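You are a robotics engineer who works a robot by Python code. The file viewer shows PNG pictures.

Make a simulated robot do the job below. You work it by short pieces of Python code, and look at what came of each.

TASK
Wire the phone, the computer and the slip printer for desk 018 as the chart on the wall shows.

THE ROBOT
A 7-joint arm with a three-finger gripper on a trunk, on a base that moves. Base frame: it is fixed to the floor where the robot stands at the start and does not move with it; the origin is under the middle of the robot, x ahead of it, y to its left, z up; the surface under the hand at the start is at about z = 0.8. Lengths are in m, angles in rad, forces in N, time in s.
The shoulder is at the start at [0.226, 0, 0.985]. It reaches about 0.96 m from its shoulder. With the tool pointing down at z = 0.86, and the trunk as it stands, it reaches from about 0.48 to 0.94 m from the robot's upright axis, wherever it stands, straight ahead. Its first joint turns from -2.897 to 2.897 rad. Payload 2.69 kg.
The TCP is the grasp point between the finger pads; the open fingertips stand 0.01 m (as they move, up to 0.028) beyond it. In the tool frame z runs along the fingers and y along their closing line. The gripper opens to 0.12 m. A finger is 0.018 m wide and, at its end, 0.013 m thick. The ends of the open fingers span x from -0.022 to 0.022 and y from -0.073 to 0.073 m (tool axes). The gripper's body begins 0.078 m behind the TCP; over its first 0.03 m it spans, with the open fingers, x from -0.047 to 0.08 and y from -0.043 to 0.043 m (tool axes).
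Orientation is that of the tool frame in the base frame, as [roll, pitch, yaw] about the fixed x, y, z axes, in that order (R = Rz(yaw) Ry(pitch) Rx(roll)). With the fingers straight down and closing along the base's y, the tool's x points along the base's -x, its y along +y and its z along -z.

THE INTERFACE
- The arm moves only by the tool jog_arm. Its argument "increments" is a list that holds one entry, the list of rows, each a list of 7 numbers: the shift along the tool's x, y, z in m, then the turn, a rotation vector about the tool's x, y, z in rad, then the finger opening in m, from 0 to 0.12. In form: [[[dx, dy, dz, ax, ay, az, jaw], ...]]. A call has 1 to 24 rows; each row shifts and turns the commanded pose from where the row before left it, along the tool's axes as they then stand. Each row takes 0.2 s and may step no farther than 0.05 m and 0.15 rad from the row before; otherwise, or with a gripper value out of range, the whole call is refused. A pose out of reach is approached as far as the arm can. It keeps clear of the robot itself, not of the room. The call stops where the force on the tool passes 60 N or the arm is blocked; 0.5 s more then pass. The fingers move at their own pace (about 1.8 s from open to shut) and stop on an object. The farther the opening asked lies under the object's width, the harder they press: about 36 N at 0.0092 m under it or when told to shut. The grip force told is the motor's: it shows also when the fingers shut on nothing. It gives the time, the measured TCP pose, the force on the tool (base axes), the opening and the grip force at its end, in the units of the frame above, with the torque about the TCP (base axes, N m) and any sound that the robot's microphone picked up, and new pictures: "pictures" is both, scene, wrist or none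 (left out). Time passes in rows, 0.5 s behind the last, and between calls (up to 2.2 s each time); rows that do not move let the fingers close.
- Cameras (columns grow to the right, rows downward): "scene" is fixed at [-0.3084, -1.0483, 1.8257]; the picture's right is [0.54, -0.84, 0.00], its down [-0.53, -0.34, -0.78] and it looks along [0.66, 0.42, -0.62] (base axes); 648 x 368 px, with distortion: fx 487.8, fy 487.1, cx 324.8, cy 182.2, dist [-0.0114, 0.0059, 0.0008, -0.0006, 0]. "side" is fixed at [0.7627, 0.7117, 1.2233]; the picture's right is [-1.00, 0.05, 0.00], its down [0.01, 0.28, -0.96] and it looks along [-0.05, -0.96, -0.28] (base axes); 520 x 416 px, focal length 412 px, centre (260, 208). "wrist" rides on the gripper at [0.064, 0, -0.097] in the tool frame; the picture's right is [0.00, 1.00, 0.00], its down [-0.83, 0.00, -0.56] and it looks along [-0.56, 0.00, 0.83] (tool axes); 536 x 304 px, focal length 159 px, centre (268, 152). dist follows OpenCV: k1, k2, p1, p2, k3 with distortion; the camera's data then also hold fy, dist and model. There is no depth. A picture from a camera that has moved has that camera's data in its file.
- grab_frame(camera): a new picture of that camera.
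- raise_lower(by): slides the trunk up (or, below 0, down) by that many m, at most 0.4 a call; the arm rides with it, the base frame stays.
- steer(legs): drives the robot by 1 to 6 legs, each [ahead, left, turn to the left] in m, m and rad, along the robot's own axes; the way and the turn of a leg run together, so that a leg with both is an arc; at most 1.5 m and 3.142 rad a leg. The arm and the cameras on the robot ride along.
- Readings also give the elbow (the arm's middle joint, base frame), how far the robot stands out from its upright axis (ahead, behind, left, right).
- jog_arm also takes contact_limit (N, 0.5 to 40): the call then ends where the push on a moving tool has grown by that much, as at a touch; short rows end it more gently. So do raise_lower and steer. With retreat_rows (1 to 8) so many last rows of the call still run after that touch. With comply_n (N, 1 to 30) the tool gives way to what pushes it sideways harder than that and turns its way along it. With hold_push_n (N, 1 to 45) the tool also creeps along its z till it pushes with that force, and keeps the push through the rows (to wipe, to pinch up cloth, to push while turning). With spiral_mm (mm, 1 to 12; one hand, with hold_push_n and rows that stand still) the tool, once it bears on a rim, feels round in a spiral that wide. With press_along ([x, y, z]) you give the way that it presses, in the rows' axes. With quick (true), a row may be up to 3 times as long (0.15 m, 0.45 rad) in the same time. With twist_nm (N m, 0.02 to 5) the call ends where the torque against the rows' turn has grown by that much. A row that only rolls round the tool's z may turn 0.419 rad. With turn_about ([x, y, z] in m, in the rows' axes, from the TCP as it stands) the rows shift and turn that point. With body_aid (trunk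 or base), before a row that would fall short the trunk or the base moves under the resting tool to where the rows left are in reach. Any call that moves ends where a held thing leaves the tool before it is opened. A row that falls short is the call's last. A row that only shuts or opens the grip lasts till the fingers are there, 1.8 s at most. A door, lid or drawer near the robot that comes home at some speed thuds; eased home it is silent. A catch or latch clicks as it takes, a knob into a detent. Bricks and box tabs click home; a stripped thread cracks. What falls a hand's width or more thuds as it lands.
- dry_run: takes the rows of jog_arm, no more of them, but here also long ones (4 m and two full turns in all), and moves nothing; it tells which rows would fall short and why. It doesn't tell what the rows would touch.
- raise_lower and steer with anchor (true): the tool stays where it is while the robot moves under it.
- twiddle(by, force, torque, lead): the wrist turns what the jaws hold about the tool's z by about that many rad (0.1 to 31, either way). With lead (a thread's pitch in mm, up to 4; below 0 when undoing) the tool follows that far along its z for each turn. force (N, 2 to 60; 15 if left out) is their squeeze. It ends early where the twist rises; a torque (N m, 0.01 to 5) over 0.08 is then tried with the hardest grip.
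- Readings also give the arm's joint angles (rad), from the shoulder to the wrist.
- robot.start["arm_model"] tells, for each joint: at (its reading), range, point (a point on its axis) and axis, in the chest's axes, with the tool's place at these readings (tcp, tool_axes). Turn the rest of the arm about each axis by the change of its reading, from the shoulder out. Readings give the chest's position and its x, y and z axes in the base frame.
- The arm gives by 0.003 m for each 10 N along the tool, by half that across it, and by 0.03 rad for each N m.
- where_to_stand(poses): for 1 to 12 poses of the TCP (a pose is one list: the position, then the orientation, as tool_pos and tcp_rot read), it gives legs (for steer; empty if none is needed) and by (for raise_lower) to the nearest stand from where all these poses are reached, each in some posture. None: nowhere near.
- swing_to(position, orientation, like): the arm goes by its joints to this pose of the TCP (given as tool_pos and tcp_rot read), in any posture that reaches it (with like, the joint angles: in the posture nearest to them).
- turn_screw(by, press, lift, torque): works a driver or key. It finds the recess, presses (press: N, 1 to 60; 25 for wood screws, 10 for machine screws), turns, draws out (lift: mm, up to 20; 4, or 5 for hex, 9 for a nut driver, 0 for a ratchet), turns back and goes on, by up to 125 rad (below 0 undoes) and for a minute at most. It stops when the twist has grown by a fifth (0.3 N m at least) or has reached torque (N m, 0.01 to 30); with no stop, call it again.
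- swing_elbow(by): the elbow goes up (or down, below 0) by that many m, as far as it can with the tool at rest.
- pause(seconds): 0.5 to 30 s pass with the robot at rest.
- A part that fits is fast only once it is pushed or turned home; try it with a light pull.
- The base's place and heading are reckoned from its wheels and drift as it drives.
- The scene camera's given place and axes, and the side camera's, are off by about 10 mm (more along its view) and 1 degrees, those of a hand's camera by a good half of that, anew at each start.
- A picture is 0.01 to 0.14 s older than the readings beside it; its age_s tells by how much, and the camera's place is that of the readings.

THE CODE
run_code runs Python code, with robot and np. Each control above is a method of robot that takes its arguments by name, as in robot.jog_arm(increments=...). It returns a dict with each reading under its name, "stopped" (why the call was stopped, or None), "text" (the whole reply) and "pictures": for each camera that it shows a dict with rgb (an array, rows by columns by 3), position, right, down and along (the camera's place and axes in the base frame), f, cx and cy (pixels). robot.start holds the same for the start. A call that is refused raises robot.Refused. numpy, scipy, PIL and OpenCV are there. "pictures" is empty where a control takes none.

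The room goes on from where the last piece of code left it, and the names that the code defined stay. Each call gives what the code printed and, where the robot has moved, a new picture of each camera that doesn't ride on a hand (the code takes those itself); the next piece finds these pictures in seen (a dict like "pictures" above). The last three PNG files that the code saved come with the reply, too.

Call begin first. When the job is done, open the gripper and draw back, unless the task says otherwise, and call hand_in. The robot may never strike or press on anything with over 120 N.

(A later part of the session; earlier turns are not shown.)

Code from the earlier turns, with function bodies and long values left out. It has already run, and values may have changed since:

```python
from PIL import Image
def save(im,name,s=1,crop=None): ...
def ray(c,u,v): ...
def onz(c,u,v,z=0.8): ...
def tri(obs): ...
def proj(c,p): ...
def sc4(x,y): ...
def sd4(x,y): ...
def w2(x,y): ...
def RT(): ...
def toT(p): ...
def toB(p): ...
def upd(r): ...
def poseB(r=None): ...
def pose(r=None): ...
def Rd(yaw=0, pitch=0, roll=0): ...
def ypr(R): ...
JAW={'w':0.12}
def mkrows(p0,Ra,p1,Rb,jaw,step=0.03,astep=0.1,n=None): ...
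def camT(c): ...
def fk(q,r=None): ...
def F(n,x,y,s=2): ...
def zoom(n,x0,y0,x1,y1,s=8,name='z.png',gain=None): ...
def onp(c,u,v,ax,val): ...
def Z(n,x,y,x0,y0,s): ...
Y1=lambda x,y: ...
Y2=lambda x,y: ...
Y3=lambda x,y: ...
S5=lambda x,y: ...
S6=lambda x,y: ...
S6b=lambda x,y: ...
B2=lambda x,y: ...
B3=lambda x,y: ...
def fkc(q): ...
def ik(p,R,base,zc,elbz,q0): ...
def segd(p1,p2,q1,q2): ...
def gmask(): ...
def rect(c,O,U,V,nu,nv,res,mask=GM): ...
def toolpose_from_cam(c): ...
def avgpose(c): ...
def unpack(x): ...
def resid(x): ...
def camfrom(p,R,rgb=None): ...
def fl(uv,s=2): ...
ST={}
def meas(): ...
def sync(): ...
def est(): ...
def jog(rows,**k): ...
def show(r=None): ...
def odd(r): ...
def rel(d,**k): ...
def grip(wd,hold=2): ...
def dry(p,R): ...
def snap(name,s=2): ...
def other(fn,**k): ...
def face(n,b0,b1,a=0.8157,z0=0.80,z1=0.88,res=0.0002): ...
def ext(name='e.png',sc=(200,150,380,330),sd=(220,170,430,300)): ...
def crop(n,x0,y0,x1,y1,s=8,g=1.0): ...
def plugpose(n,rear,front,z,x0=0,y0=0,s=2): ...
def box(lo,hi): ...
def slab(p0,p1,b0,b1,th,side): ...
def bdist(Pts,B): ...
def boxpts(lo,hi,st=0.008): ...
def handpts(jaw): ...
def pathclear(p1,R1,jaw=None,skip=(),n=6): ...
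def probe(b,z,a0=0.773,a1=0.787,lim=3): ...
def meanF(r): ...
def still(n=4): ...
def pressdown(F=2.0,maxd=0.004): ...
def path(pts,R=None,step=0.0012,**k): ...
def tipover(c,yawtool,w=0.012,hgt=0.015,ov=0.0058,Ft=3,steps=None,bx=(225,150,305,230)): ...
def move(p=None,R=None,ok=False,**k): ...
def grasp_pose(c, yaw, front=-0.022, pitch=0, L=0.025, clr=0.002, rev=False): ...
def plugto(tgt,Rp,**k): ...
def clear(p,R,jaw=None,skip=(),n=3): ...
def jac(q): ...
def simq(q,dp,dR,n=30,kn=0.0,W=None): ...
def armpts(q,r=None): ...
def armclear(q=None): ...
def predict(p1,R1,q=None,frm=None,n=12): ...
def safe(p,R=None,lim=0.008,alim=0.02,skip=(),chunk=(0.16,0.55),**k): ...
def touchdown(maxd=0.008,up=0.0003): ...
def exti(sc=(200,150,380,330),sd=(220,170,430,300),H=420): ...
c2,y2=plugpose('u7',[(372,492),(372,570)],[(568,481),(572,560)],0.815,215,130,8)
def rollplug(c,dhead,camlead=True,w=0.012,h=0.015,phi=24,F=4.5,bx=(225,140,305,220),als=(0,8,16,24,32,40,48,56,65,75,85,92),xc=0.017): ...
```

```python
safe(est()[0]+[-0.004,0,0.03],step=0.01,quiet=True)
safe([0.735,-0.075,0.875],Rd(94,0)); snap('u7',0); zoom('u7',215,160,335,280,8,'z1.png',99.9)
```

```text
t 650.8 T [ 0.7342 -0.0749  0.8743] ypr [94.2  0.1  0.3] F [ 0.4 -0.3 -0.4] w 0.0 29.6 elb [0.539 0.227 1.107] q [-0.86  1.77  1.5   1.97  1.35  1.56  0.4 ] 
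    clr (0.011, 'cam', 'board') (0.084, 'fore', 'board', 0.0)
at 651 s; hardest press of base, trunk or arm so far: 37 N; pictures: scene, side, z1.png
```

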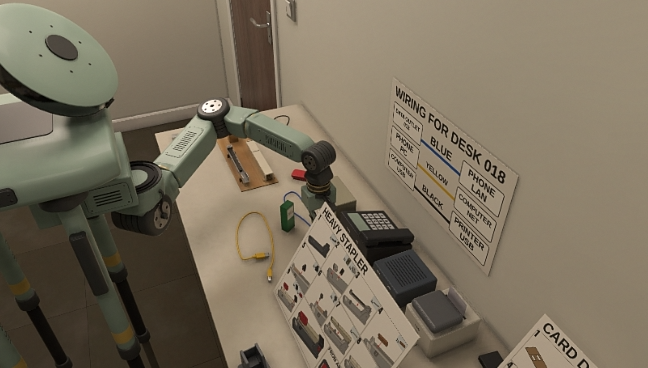

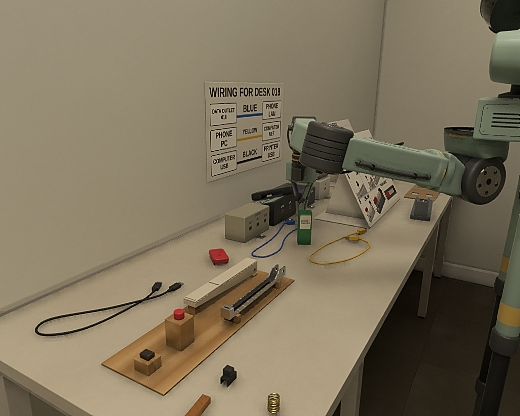

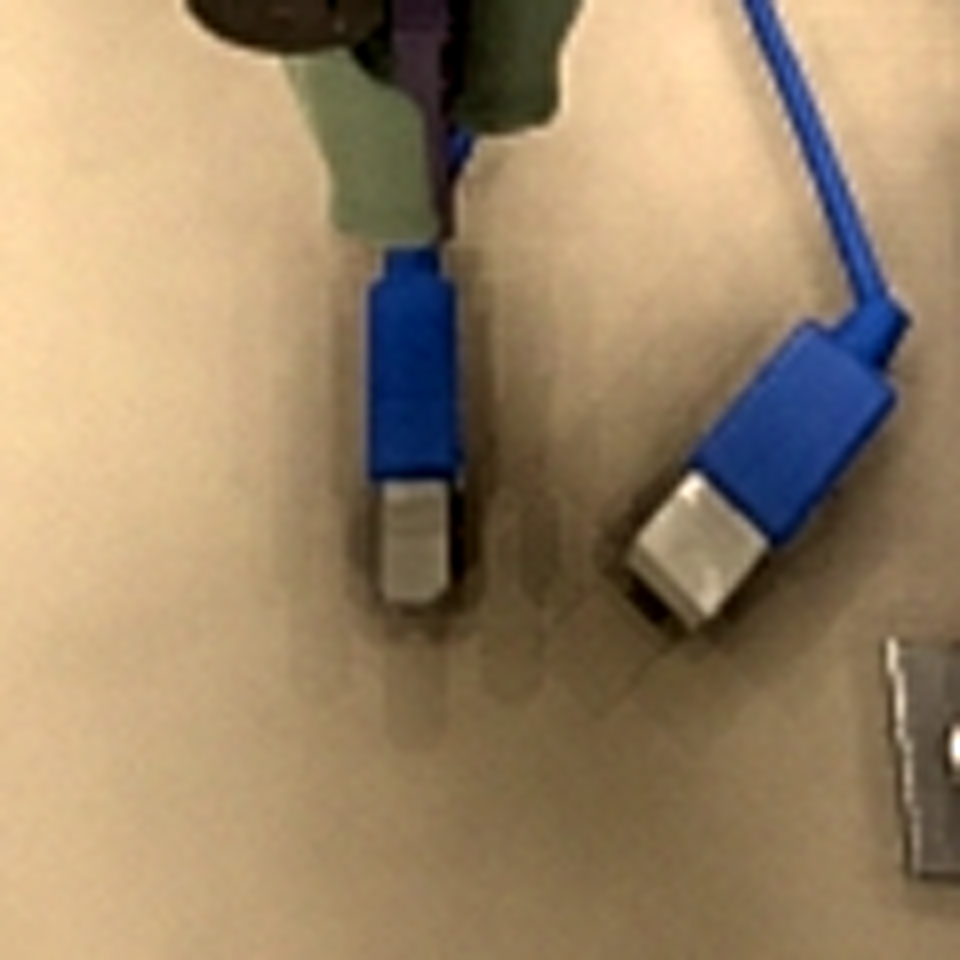

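```python
c2,y2=plugpose('u7',[(368,283),(455,281)],[(369,472),(462,470)],0.815,215,160,8)
def padtip(c,yaw,w=0.012,h=0.015,e=0.0045,F=4.0,als=(0,8,16,24,32,39,46,53,60),bx=(232,150,312,230),roll=5):
    # plug along tool x with its tip on the camera side; top is drawn toward tool +y
    R=Rd(yaw+180,0,roll);Rl=Rd(yaw+180,0);d=Rl[:,1];fw=Rl[:,0]
    E=np.r_[c[:2],0.8+h]+d*(w/2-e)
    p=E-R@np.array([0.0115+0.0125,0.0,0.0265])
    safe(p+[0,0,0.02],R,jaw=0.0,quiet=True);safe(p+[0,0,0.0015],R,step=0.008,quiet=True)
    for k in range(16):
        p0,Ra=est();f=meanF(jog(mkrows(p0,Ra,p0+[0,0,-0.0005],Ra,0)+[[0]*7]*4))
        if f[2]>F*0.8: break
    print('contact',k,(ST['pm']-p).round(4),f);assert f[2]>F*0.8
    snap('u',0);ims=[crop('u',*bx,4,1.8)]
    de=np.arctan2(e,h);rr=np.hypot(e,h)
    P=lambda al: rr*np.array([np.sin(np.radians(al)-de),np.cos(np.radians(al)-de)])
    for a0,a1 in zip(als[:-1],als[1:]):
        u=P(a1)-P(a0);p0,Ra=est();Ft=F if a1<33 else 2.5
        dz=min(u[1],0)+np.clip((f[2]-Ft)/3300*0.7,-0.0006,0.0006)
        f=meanF(jog(mkrows(p0,Ra,p0+d*u[0]+[0,0,dz],Ra,0,n=2)+[[0]*7]*3));print('  ',a1,round(dz*1000,1),f.round(1),end=';');snap('u',0);ims.append(crop('u',*bx,4,1.8))
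    rel(d*0.006,step=0.002,quiet=True);snap('u',0);ims.append(crop('u',*bx,4,1.8))
    rel([0,0,0.02],step=0.005,quiet=True);snap('u',0);ims.append(crop('u',*bx,4,1.8))
    while len(ims)%4: ims.append(ims[-1]*0)
    Image.fromarray(np.vstack([np.hstack(ims[i:i+4]) for i in range(0,len(ims),4)])).save('z1.png')
padtip(c2,y2)
```

```text
rear [ 0.731  -0.0899  0.815 ] front [ 0.7336 -0.1136  0.815 ] len 0.0238 yaw -83.7 widths 0.0117 0.0115
contact 8 [-0.0001 -0.0003 -0.0016] [-0.2463  0.437   4.69  ]
   8 0.1 [0.6 1.4 5.5];   16 0.3 [0.2 0.4 4.8];   24 0.1 [-0.6  0.8  5. ];   32 -0.2 [-1.2  0.5  3.8];   39 -0.3 [-0.4  0.7  4.7];   46 -0.4 [-0.3  1.   5.2];   53 -0.5 [-0.4  0.9  6.8];   60 -0.6 [-1.5  0.7  6.1];
at 674 s; hardest press of base, trunk or arm so far: 37 N; pictures: scene, side, z1.png
```

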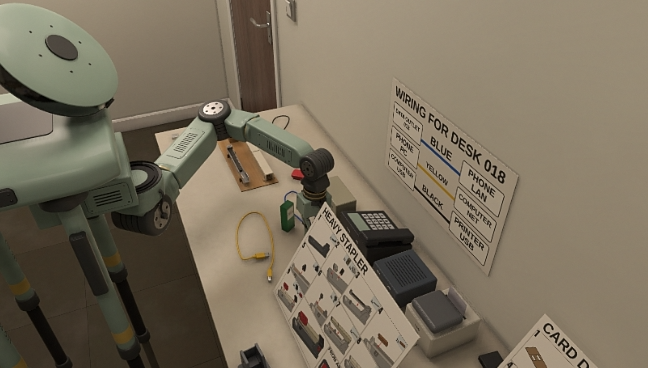

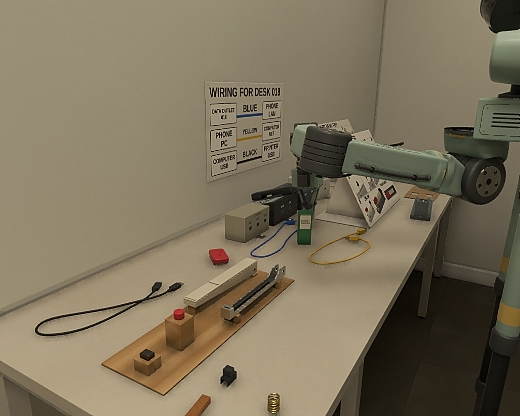

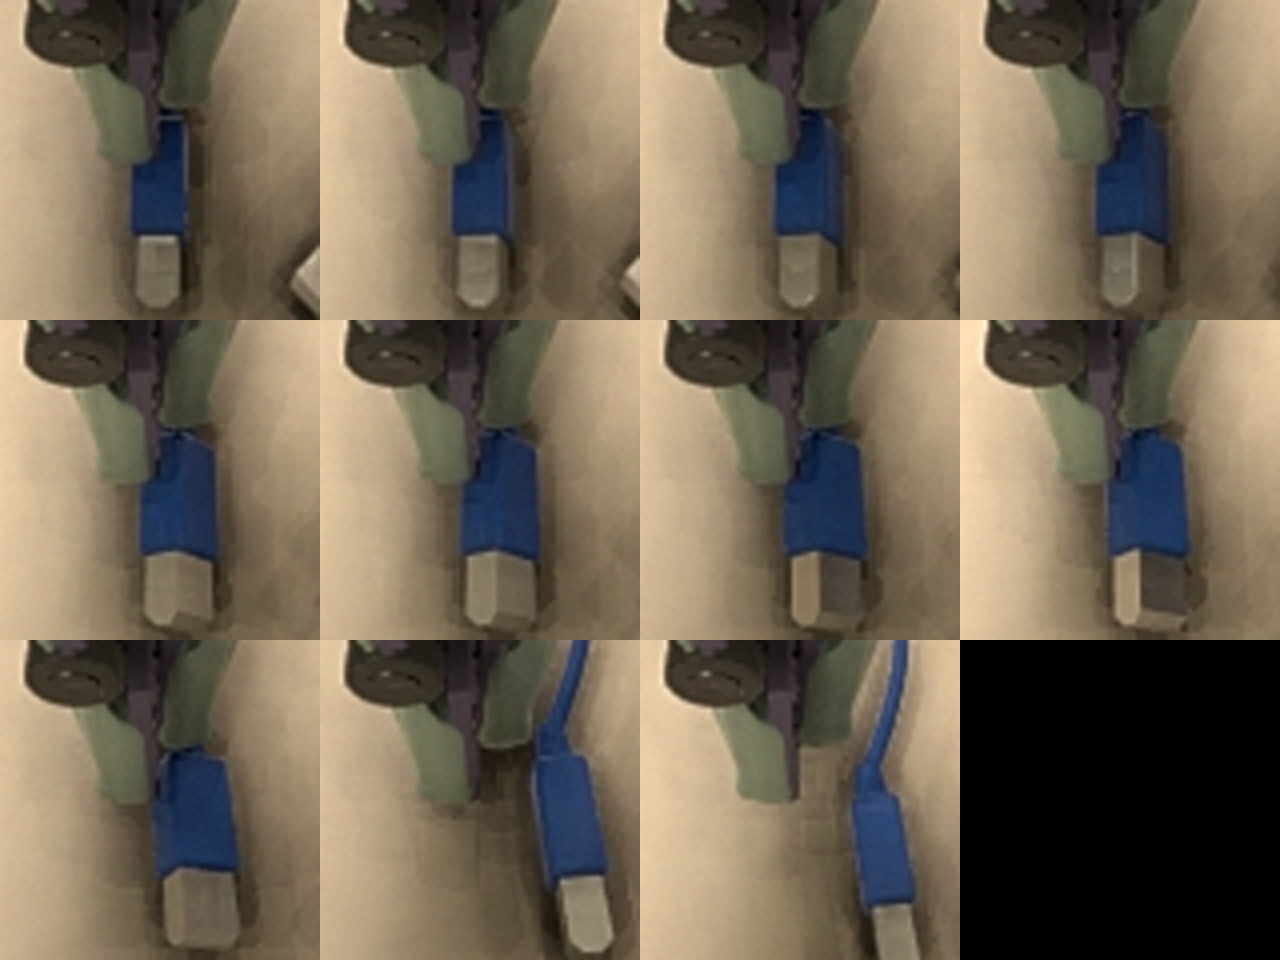

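```python
c2,y2=plugpose('u',[(854-640,797-640),(900-640,793-640)],[(867-640,903-640),(916-640,898-640)],0.815,232,150,4)
def pick(c,yaw,rev=True,front=-0.0125,pitch=0,clr=0.002,op=0.028,wmin=0.006,sq=0.002,lim=0.008):
    p,R=grasp_pose(c,yaw,front=front,pitch=pitch,clr=clr,rev=rev)
    safe(p+[0,0,0.028],R,jaw=op,quiet=True,lim=lim);safe(p,R,step=0.008,quiet=True,lim=lim,hold=1);snap('g0',0)
    grip(op*0.35+0.65*0.017,0);r=grip(sq,2);snap('g1',0)
    Image.fromarray(np.hstack([crop(n,235,120,305,220,6,1.7) for n in('g0','g1')])).save('g.png')
    assert r['width']>wmin
    return p,R
p,R=pick(c2,y2)
safe(p+[0,0.01,0.012],step=0.008,quiet=True)
safe([0.715,-0.095,0.842],Rd(135,0),step=0.008,astep=0.07,quiet=True)
safe([0.695,-0.115,0.842],Rd(178,0),step=0.008,astep=0.07,quiet=True)
safe([0.695,-0.115,0.830],step=0.006)
grip(0.03,1);safe([0.695,-0.115,0.89],quiet=True)
safe([0.74,-0.085,0.89],Rd(90,0),quiet=True,jaw=0.06)
safe([0.76,-0.085,0.875],Rd(47,0));snap('u7')
```

```text
rear [ 0.7277 -0.0921  0.815 ] front [ 0.7318 -0.1163  0.815 ] len 0.0245 yaw -80.3 widths 0.0112 0.0109
t 676.3 T [ 0.7307 -0.1048  0.8295] ypr [99.5 -0.2  0.3] F [-0.7 -0.1  0.3] w 0.021 0.0 elb [0.56  0.215 1.089] q [-0.79  1.72  1.59  1.98  1.43  1.49  0.23] 
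   >> mean force: [-0.16, -0.02, 0.14]
t 677.7 T [ 0.7307 -0.1047  0.8295] ypr [99.5 -0.2  0.3] F [-0.1 -0.3  0.3] w 0.0124 36.3 elb [0.56  0.215 1.089] q [-0.79  1.72  1.59  1.98  1.43  1.49  0.23] 
   >> mean force: [0.04, 0.36, 0.13]
t 685.6 T [ 0.6952 -0.1147  0.8299] ypr [178.1  -0.1  -0.1] F [-0.1 -0.3 -0.8] w 0.0124 36.3 elb [0.552 0.215 1.125] q [-0.8   1.84  1.63  2.1   1.37  1.39 -1.22] 
    clr (0.033, 'wrist', 'board') (0.035, 'fore', 'board', 0.0)
t 686.5 T [ 0.6953 -0.1146  0.8298] ypr [178.1  -0.1  -0.1] F [ 0.1  0.6 -0.8] w 0.03 0.0 elb [0.552 0.215 1.125] q [-0.8   1.84  1.63  2.1   1.37  1.39 -1.22] 
   >> mean force: [-0.07, 0.16, 0.03]
t 694.6 T [ 0.7611 -0.0847  0.8761] ypr [46.8 -0.2 -0. ] F [-0.1 -0.3  0.2] w 0.0598 0.0 elb [0.562 0.214 1.08 ] q [-0.79  1.69  1.45  1.87  1.42  1.65  1.25] 
    clr (0.018, 'fing', 'phone') (0.085, 'fore', 'board', 0.0)
at 695 s; hardest press of base, trunk or arm so far: 37 N; pictures: scene, side, g.png, u7.png
```

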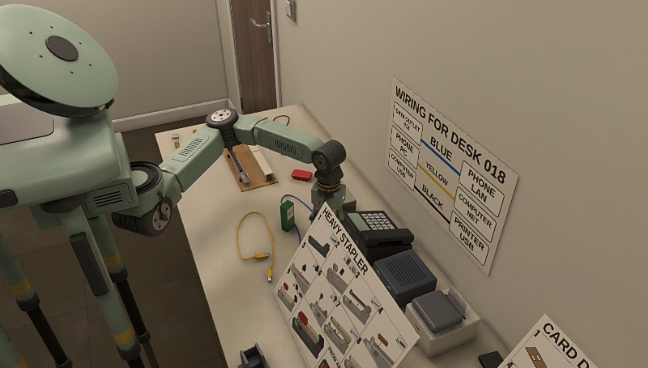

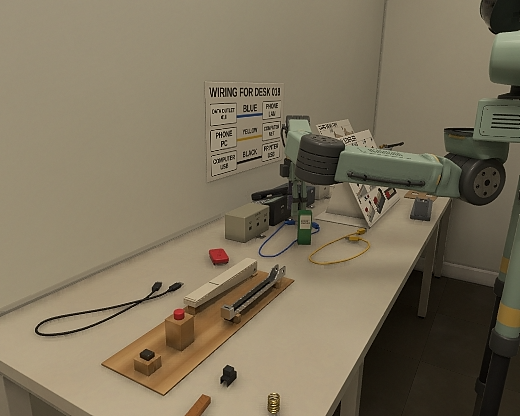

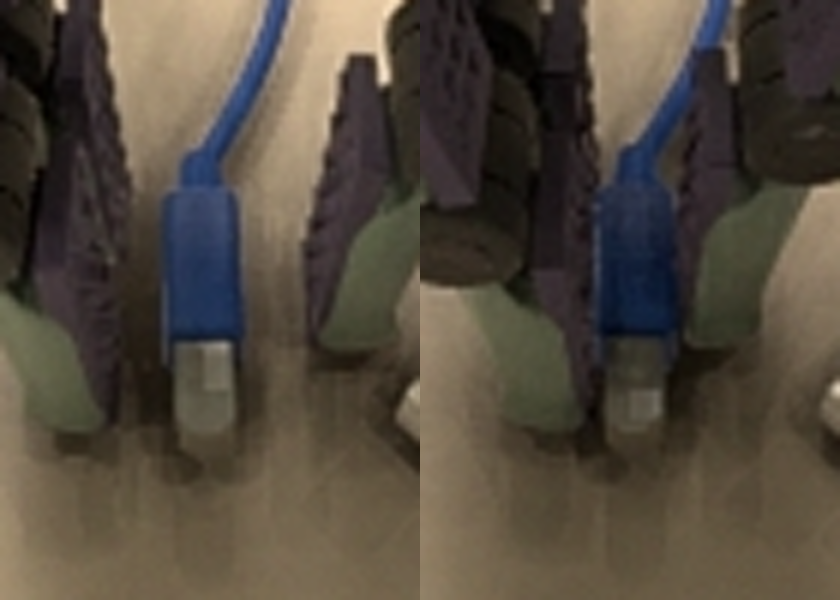

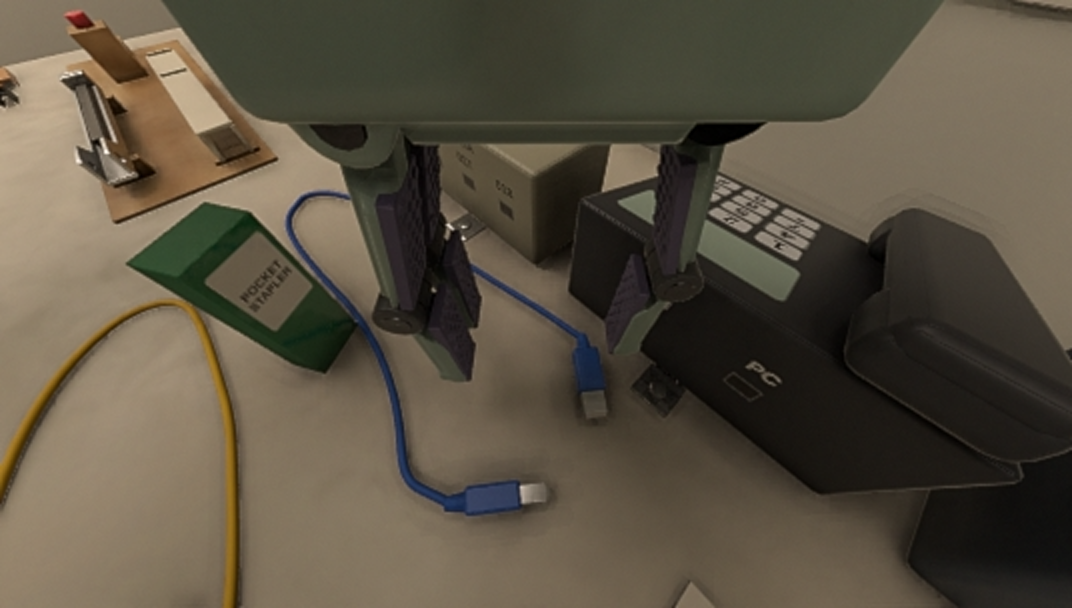

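```python
print('green',onz(*F('u7',326,373),0.8),onz(*F('u7',355,325),0.8),'was (0.668,0.007),(0.698,0.025)')
c1,y1=plugpose('u7',[(574,348),(597,347)],[(580,391),(606,390)],0.812)
zoom('u7',270,160,320,220,14,'z1.png',99.9)
p,R=pick(c1,y1,clr=0.003,op=0.025,sq=0.005,lim=0.004)
safe(p+[-0.008,0,0.012],step=0.008,quiet=True,lim=0.004)
safe([0.765,-0.08,0.843],Rd(110,0),step=0.008,astep=0.07,quiet=True)
safe([0.765,-0.055,0.843],Rd(200,0),step=0.008,astep=0.07,quiet=True)
safe([0.765,-0.055,0.8305],step=0.006,hold=10)
grip(0.03,1);safe([0.765,-0.055,0.89],quiet=True);snap('u6')
```

```text
green [0.6656 0.005  0.8   ] [0.6936 0.0248 0.8   ] was (0.668,0.007),(0.698,0.025)
rear [ 0.7889 -0.0938  0.812 ] front [ 0.7727 -0.1142  0.812 ] len 0.0260 yaw -128.5 widths 0.0137 0.0143
t 697.2 T [ 0.7799 -0.1043  0.8313] ypr [51.6  0.2 -0.2] F [-0.6 -0.3  0.2] w 0.02 0.1 elb [0.576 0.199 1.057] q [-0.72  1.64  1.54  1.81  1.5   1.58  1.16] 
   >> mean force: [-0.23, 0.09, 0.03]
t 698.6 T [ 0.7799 -0.1043  0.8314] ypr [51.6  0.2 -0.2] F [-0.   0.6  0.3] w 0.0154 35.2 elb [0.576 0.199 1.057] q [-0.72  1.64  1.54  1.81  1.5   1.58  1.16] 
   >> mean force: [0.0, -0.1, 0.03]
t 712.1 T [ 0.7658 -0.0551  0.8298] ypr [-159.9   -0.     0.1] F [-0.3 -0.4  2.5] w 0.0154 35.3 elb [0.545 0.229 1.088] q [-0.85  1.73  1.6   1.88  1.42  1.49 -1.36] 
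   >> mean force: [-0.07, -0.1, 2.33]
    clr (0.025, 'body', 'phone') (0.106, 'fore', 'board', 0.0)
t 713.1 T [ 0.7657 -0.0549  0.8292] ypr [-159.9    0.     0.1] F [ 0.4 -0.4  0.4] w 0.0299 0.2 elb [0.545 0.228 1.085] q [-0.85  1.73  1.6   1.88  1.43  1.49 -1.36] 
   >> mean force: [0.3, -0.05, 0.62]
at 714 s; hardest press of base, trunk or arm so far: 37 N; pictures: scene, side, z1.png, g.png, u6.png
```

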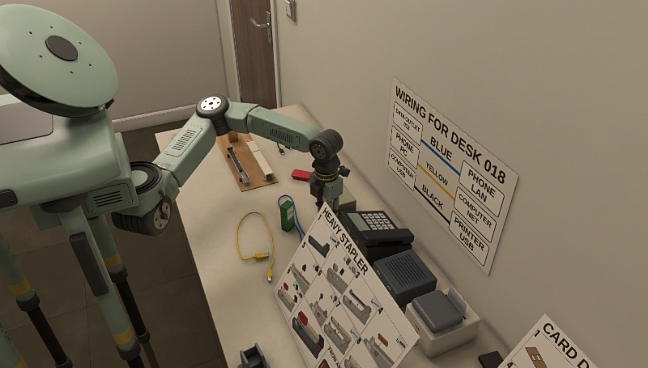

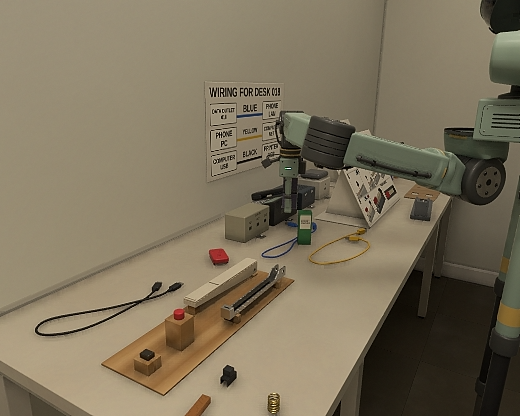

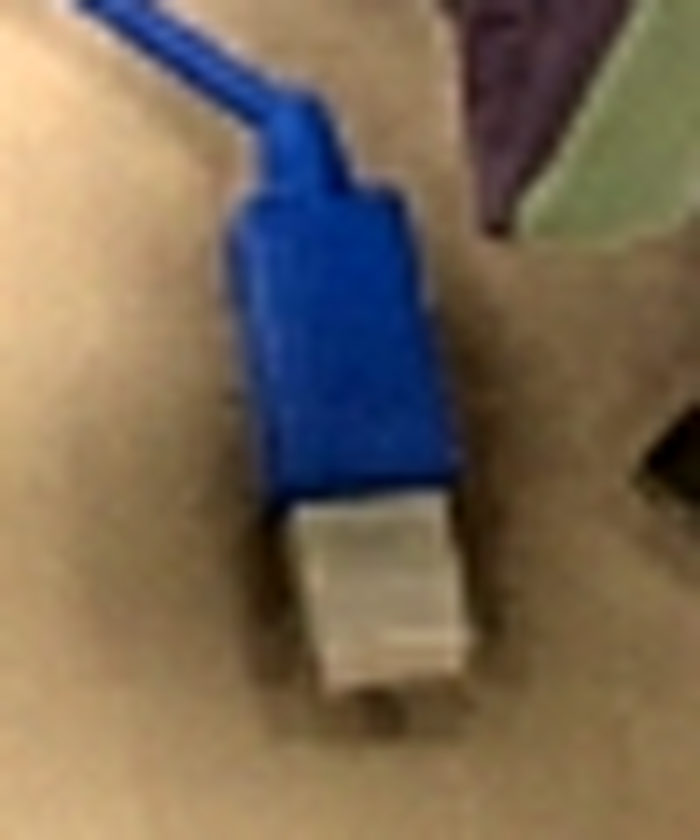

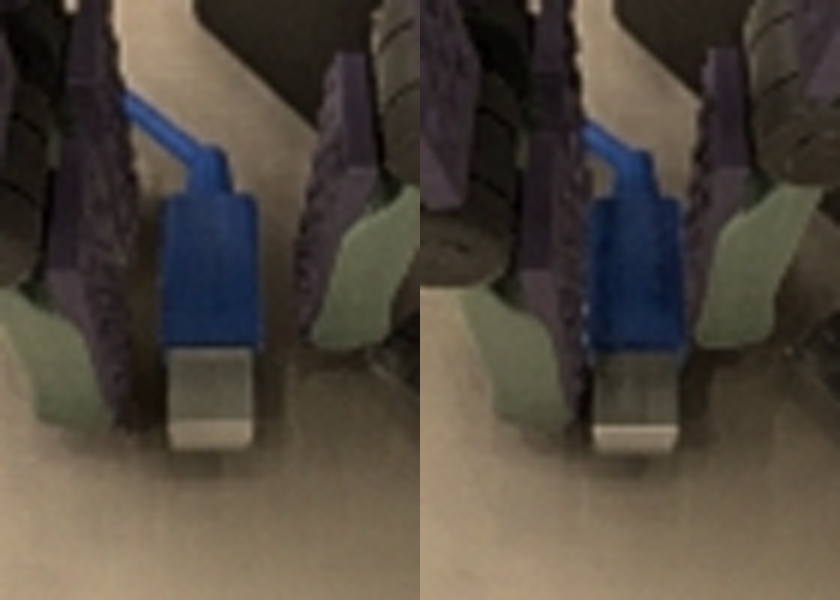

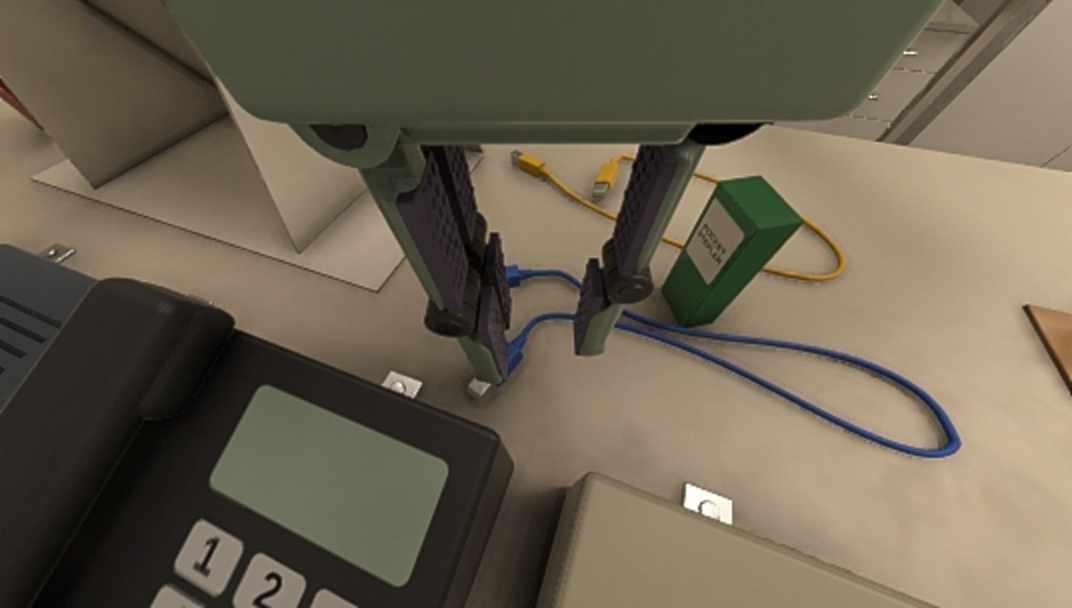

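```python
safe([0.755,-0.06,0.93],Rd(100,0),quiet=True,jaw=0.05)
safe([0.765,-0.07,0.93],Rd(-10,0),quiet=True)
safe([0.768,-0.075,0.868],Rd(-10,0));snap('u7');zoom('u7',220,110,320,230,8,'z1.png',99.9)
```

```text
t 726.8 T [ 0.7671 -0.076   0.868 ] ypr [-9.8  0.1  0. ] F [ 0.4  0.1 -0.9] w 0.0502 0.0 elb [0.559 0.222 1.067] q [-0.8   1.67  1.45  1.86  1.44  1.65  2.26] 
    clr (0.02, 'fing', 'phone') (0.092, 'fore', 'board', 0.0)
at 727 s; hardest press of base, trunk or arm so far: 37 N; pictures: scene, side, u7.png, z1.png
```

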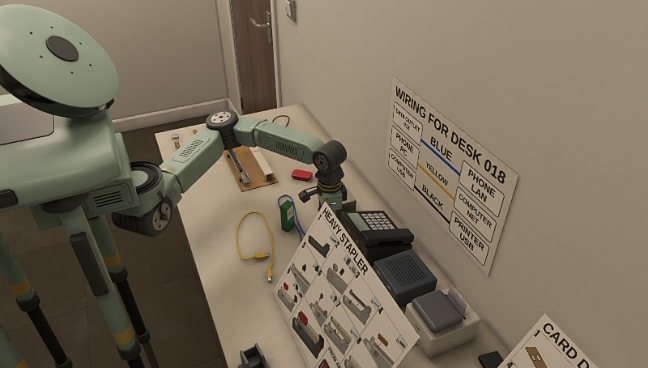

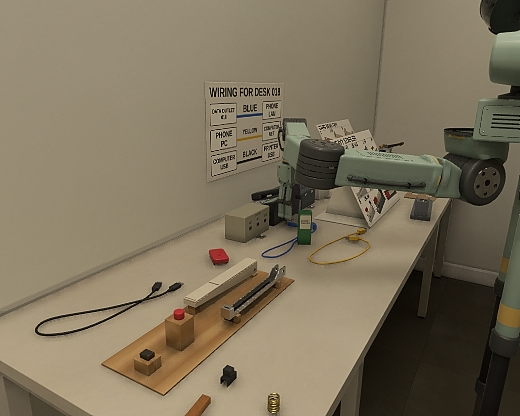

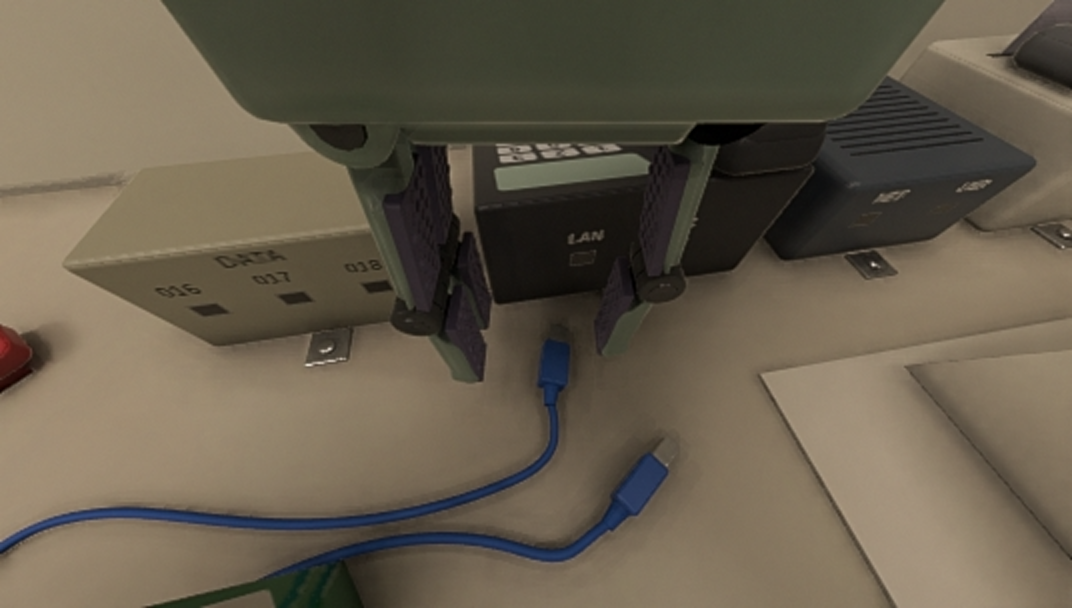

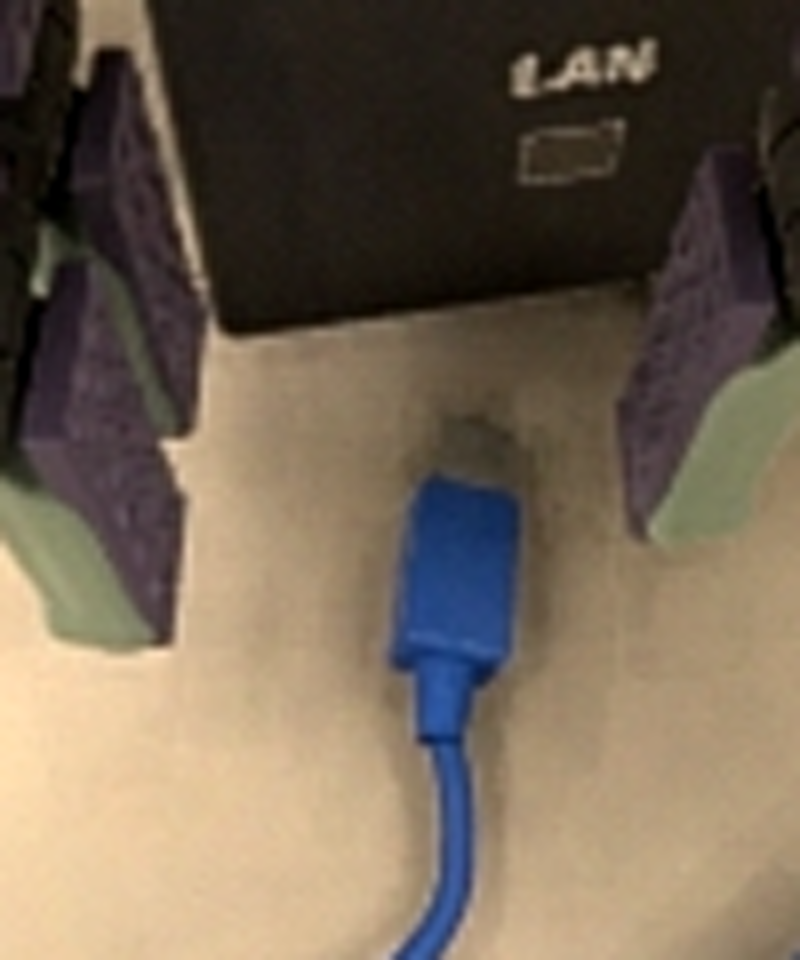

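```python
c1,y1=plugpose('u7',[(397,640),(512,655)],[(422,478),(520,490)],0.813,220,110,8)
p,R=pick(c1,y1,rev=False,front=-0.0225,clr=0.001,op=0.03,sq=0.004)
upd(robot.pause(seconds=2));show()
```

```text
rear [ 0.755  -0.0805  0.813 ] front [ 0.7783 -0.0874  0.813 ] len 0.0243 yaw -16.6 widths 0.0153 0.0141
t 729.4 T [ 0.7574 -0.0809  0.8291] ypr [-16.6  -0.2   0.1] F [ 0.3 -0.9 -0.4] w 0.0213 0.1 elb [0.559 0.22  1.049] q [-0.8   1.62  1.52  1.91  1.51  1.61  2.34] 
   >> mean force: [-0.24, 0.14, -0.24]
t 730.8 T [ 0.7574 -0.0809  0.829 ] ypr [-16.6  -0.2   0.1] F [-0.1  0.2  0.4] w 0.0153 33.9 elb [0.559 0.22  1.049] q [-0.8   1.62  1.52  1.91  1.51  1.61  2.34] 
   >> mean force: [-0.31, -0.17, 0.0]
t 732.8 T [ 0.7574 -0.0809  0.829 ] ypr [-16.6  -0.2   0.1] F [0.1 0.2 0.8] w 0.0153 33.7 elb [0.559 0.22  1.049] q [-0.8   1.62  1.52  1.91  1.51  1.61  2.34] 
   >> mean force: [0.04, 0.06, -0.02]
at 733 s; hardest press of base, trunk or arm so far: 37 N; pictures: scene, side, g.png
```

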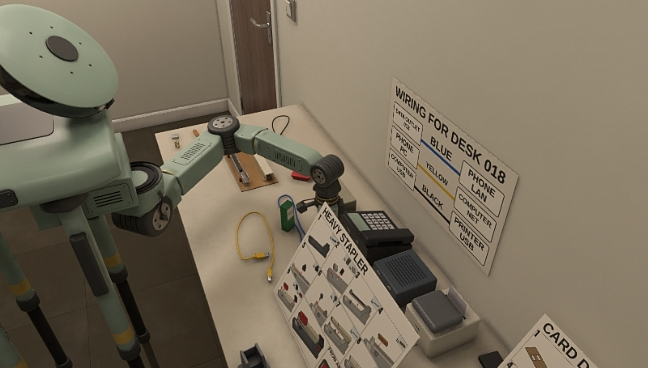

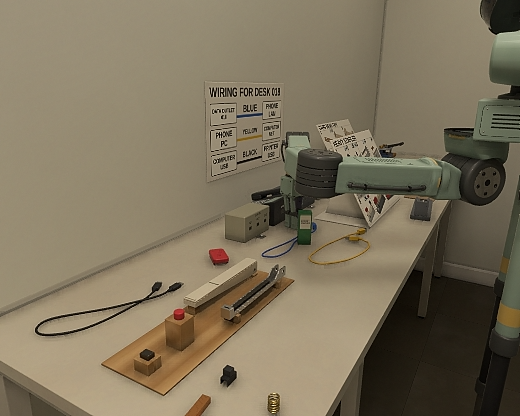

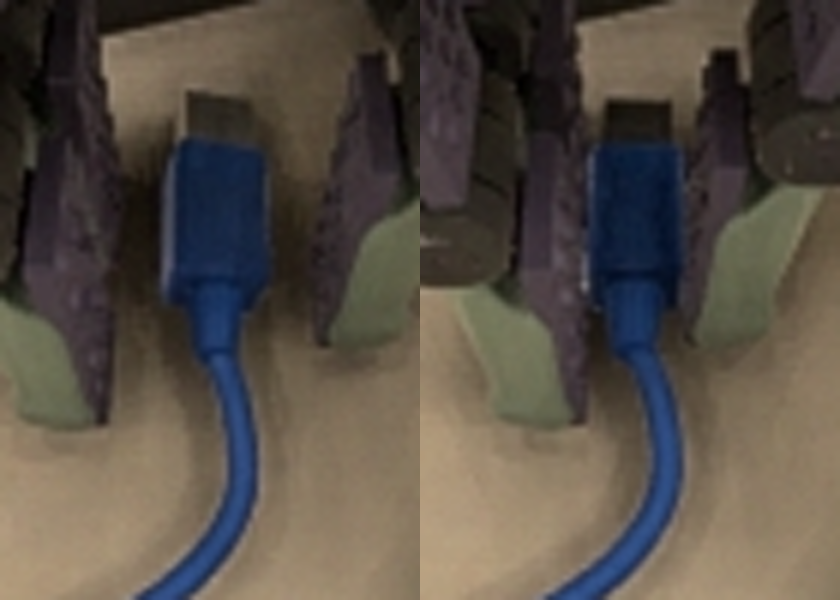

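```python
safe(est()[0]+[0,0,0.03],step=0.01,quiet=True)
safe([0.762,-0.035,0.875],Rd(0,0),step=0.01,quiet=True);snap('k1',0)
safe([0.770,0.006,0.885],Rd(0,0),step=0.01,quiet=True);snap('k2',0)
safe([0.770,0.006,0.8605],Rd(0,0),step=0.008);snap('k3')
Image.fromarray(np.vstack([face(n,0.11,-0.13,z0=0.82,z1=0.86) for n in ['k1','k2','k3','u7']])).save('z1.png')
zoom('k3',235,105,315,190,10,'z2.png',99.5)
```

```text
t 737.8 T [0.7698 0.0053 0.8607] ypr [-0.1  0.1 -0. ] F [-0.1  0.3 -0.9] w 0.0153 34.3 elb [0.514 0.26  1.065] q [-0.97  1.66  1.47  1.86  1.46  1.64  2.26] 
    clr (0.023, 'fing', 'outlet') (0.138, 'upper', 'jig', 1.0)
at 738 s; hardest press of base, trunk or arm so far: 37 N; pictures: scene, side, k3.png, z1.png, z2.png
```

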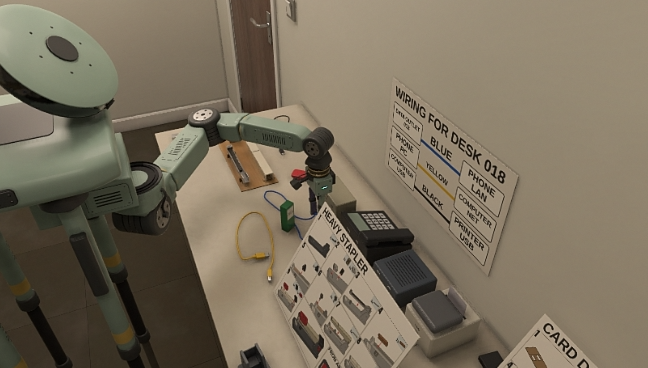

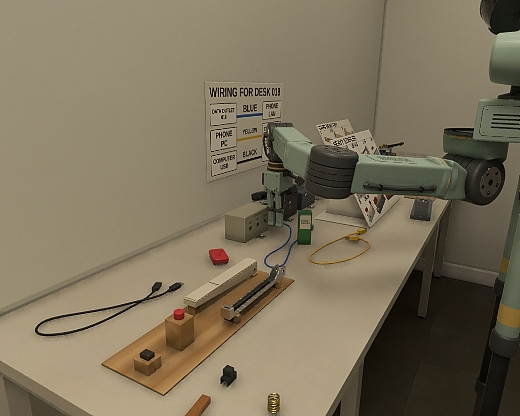

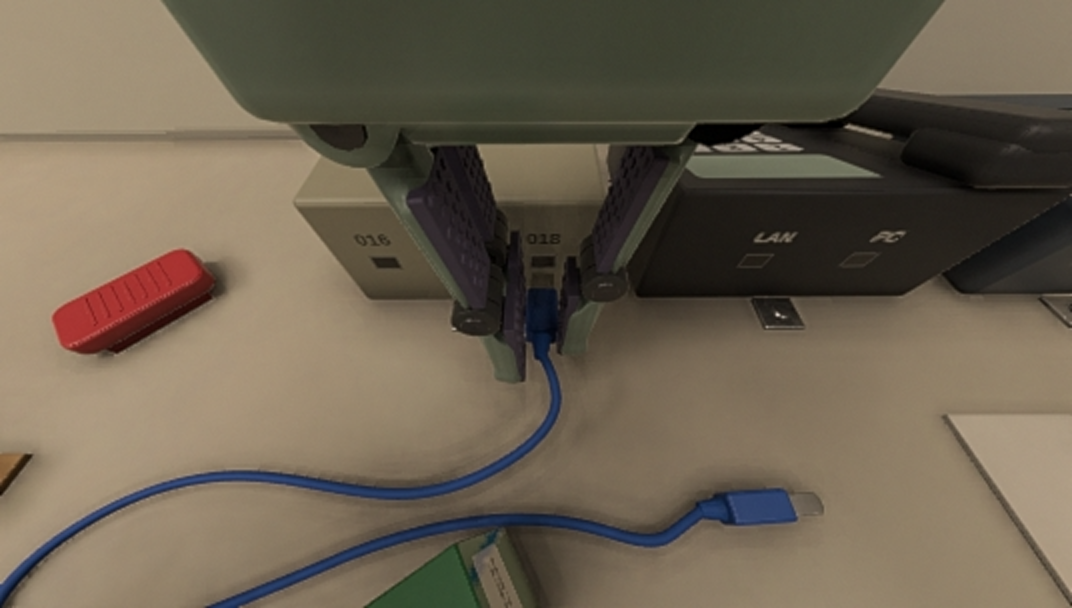

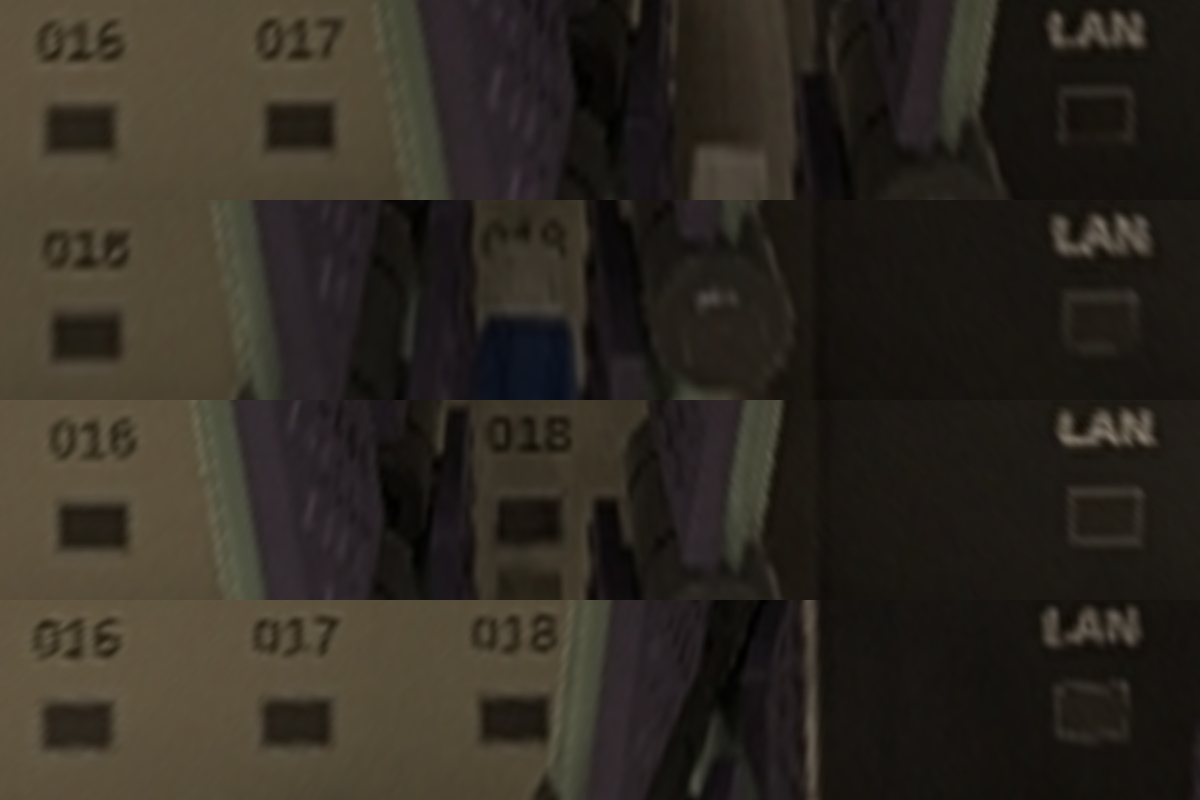

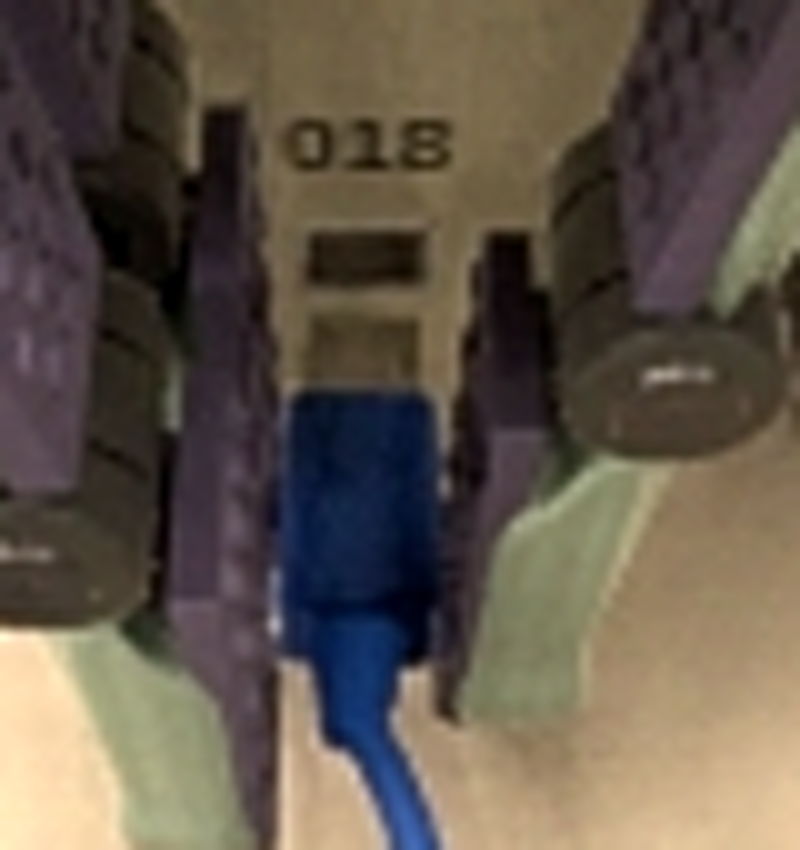

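```python
import inspect
show()
snap('m0')
```

```text
t 737.8 T [0.7698 0.0053 0.8607] ypr [-0.1  0.1 -0. ] F [-0.1  0.3 -0.9] w 0.0153 34.3 elb [0.514 0.26  1.065] q [-0.97  1.66  1.47  1.86  1.46  1.64  2.26] 
at 738 s; hardest press of base, trunk or arm so far: 37 N; pictures: m0.png
```

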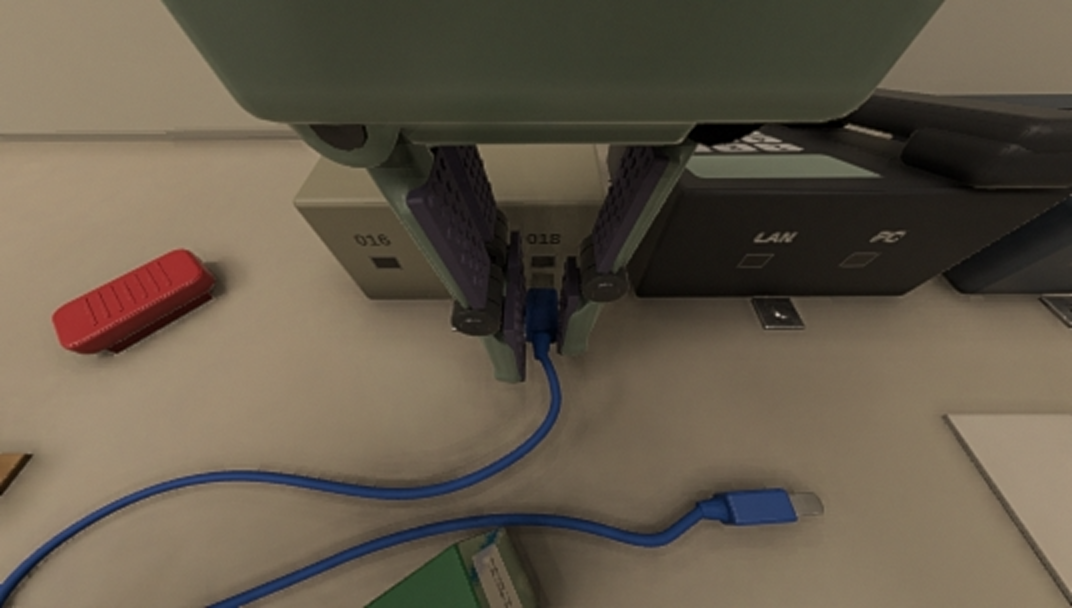

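```python
Image.fromarray(crop('m0',240,110,305,185,12,1.6)).save('z1.png')
```

```text
at 738 s; hardest press of base, trunk or arm so far: 37 N; pictures: z1.png
```

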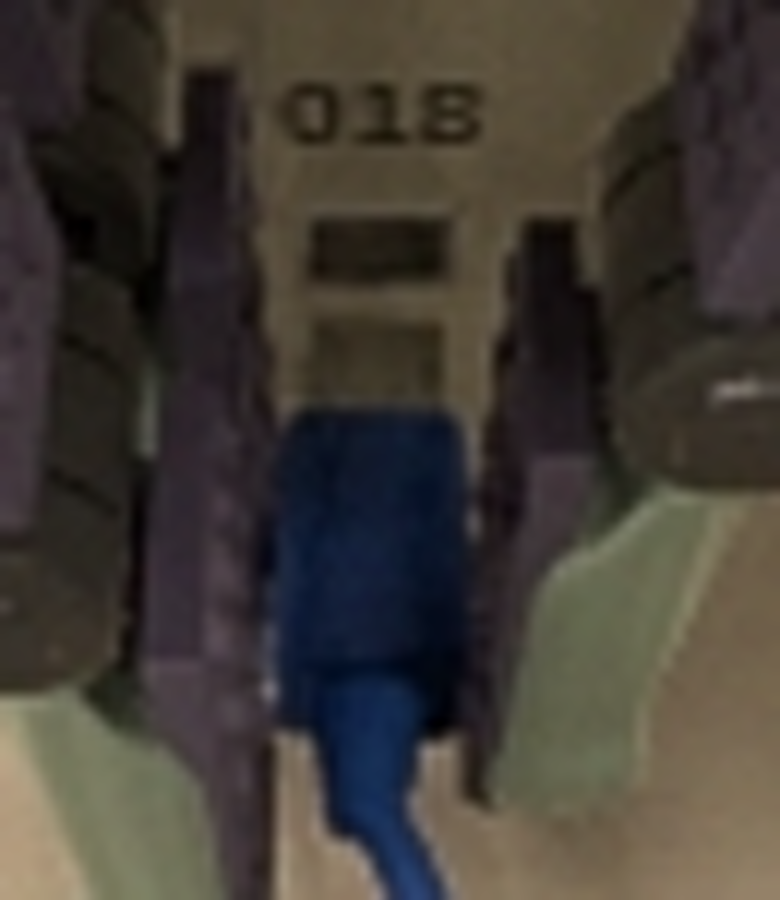

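```python
move([0.776,0.0050,0.8600],Rd(0,0),step=0.004,hold=2);snap('m1',0)
p0,Ra=est()
r=jog(mkrows(p0,Ra,np.array([0.788,0.0050,0.8600]),Ra,JAW['w'],0.001),contact_limit=3);show(r);print(r['text'][:300]);snap('m2',0)
Image.fromarray(np.hstack([crop(n,250,115,295,175,12,1.8) for n in('m1','m2')])).save('z1.png')
```

```text
t 738.8 T [0.7763 0.0047 0.8597] ypr [-0.1  0.1 -0.1] F [-0.6 -0.8 -0.3] w 0.0153 33.9 elb [0.521 0.258 1.061] q [-0.96  1.66  1.47  1.84  1.46  1.64  2.27] 
   >> mean force: [0.11, 0.02, -0.2]
t 740.3 T [0.7793 0.0057 0.8599] ypr [-0.   0.1 -0. ] F [-1.   0.6  0.7] w 0.0153 33.9 elb [0.52  0.257 1.066] q [-0.95  1.66  1.47  1.83  1.46  1.64  2.27] STOP stopped in row 5: the force on the tool changed by as much as was asked; the commanded pose now lies on the row's line, as far along as the tool got
   >> stopped in row 5: the force on the tool changed by as much as was asked; the commanded pose now lies on the row's line, as far along as the tool got
t: 740.3
tool_pos: [0.6494, -0.43, 0.8593]
tcp_rot: [-3.141, 0.002, 2.548]
wrist_force: [-0.5, 1.1, 0.7]
wrist_torque: [0.03, -0.02, 0.03]
width: 0.0153
finger_force: 33.9
joint angles: [-0.951, 1.656, 1.471, 1.829, 1.463, 1.642, 2.274]
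elbow: [0.5747, -0.0771, 1.0663]
joints allow a turn about the
at 740 s; hardest press of base, trunk or arm so far: 37 N; pictures: scene, side, z1.png
```

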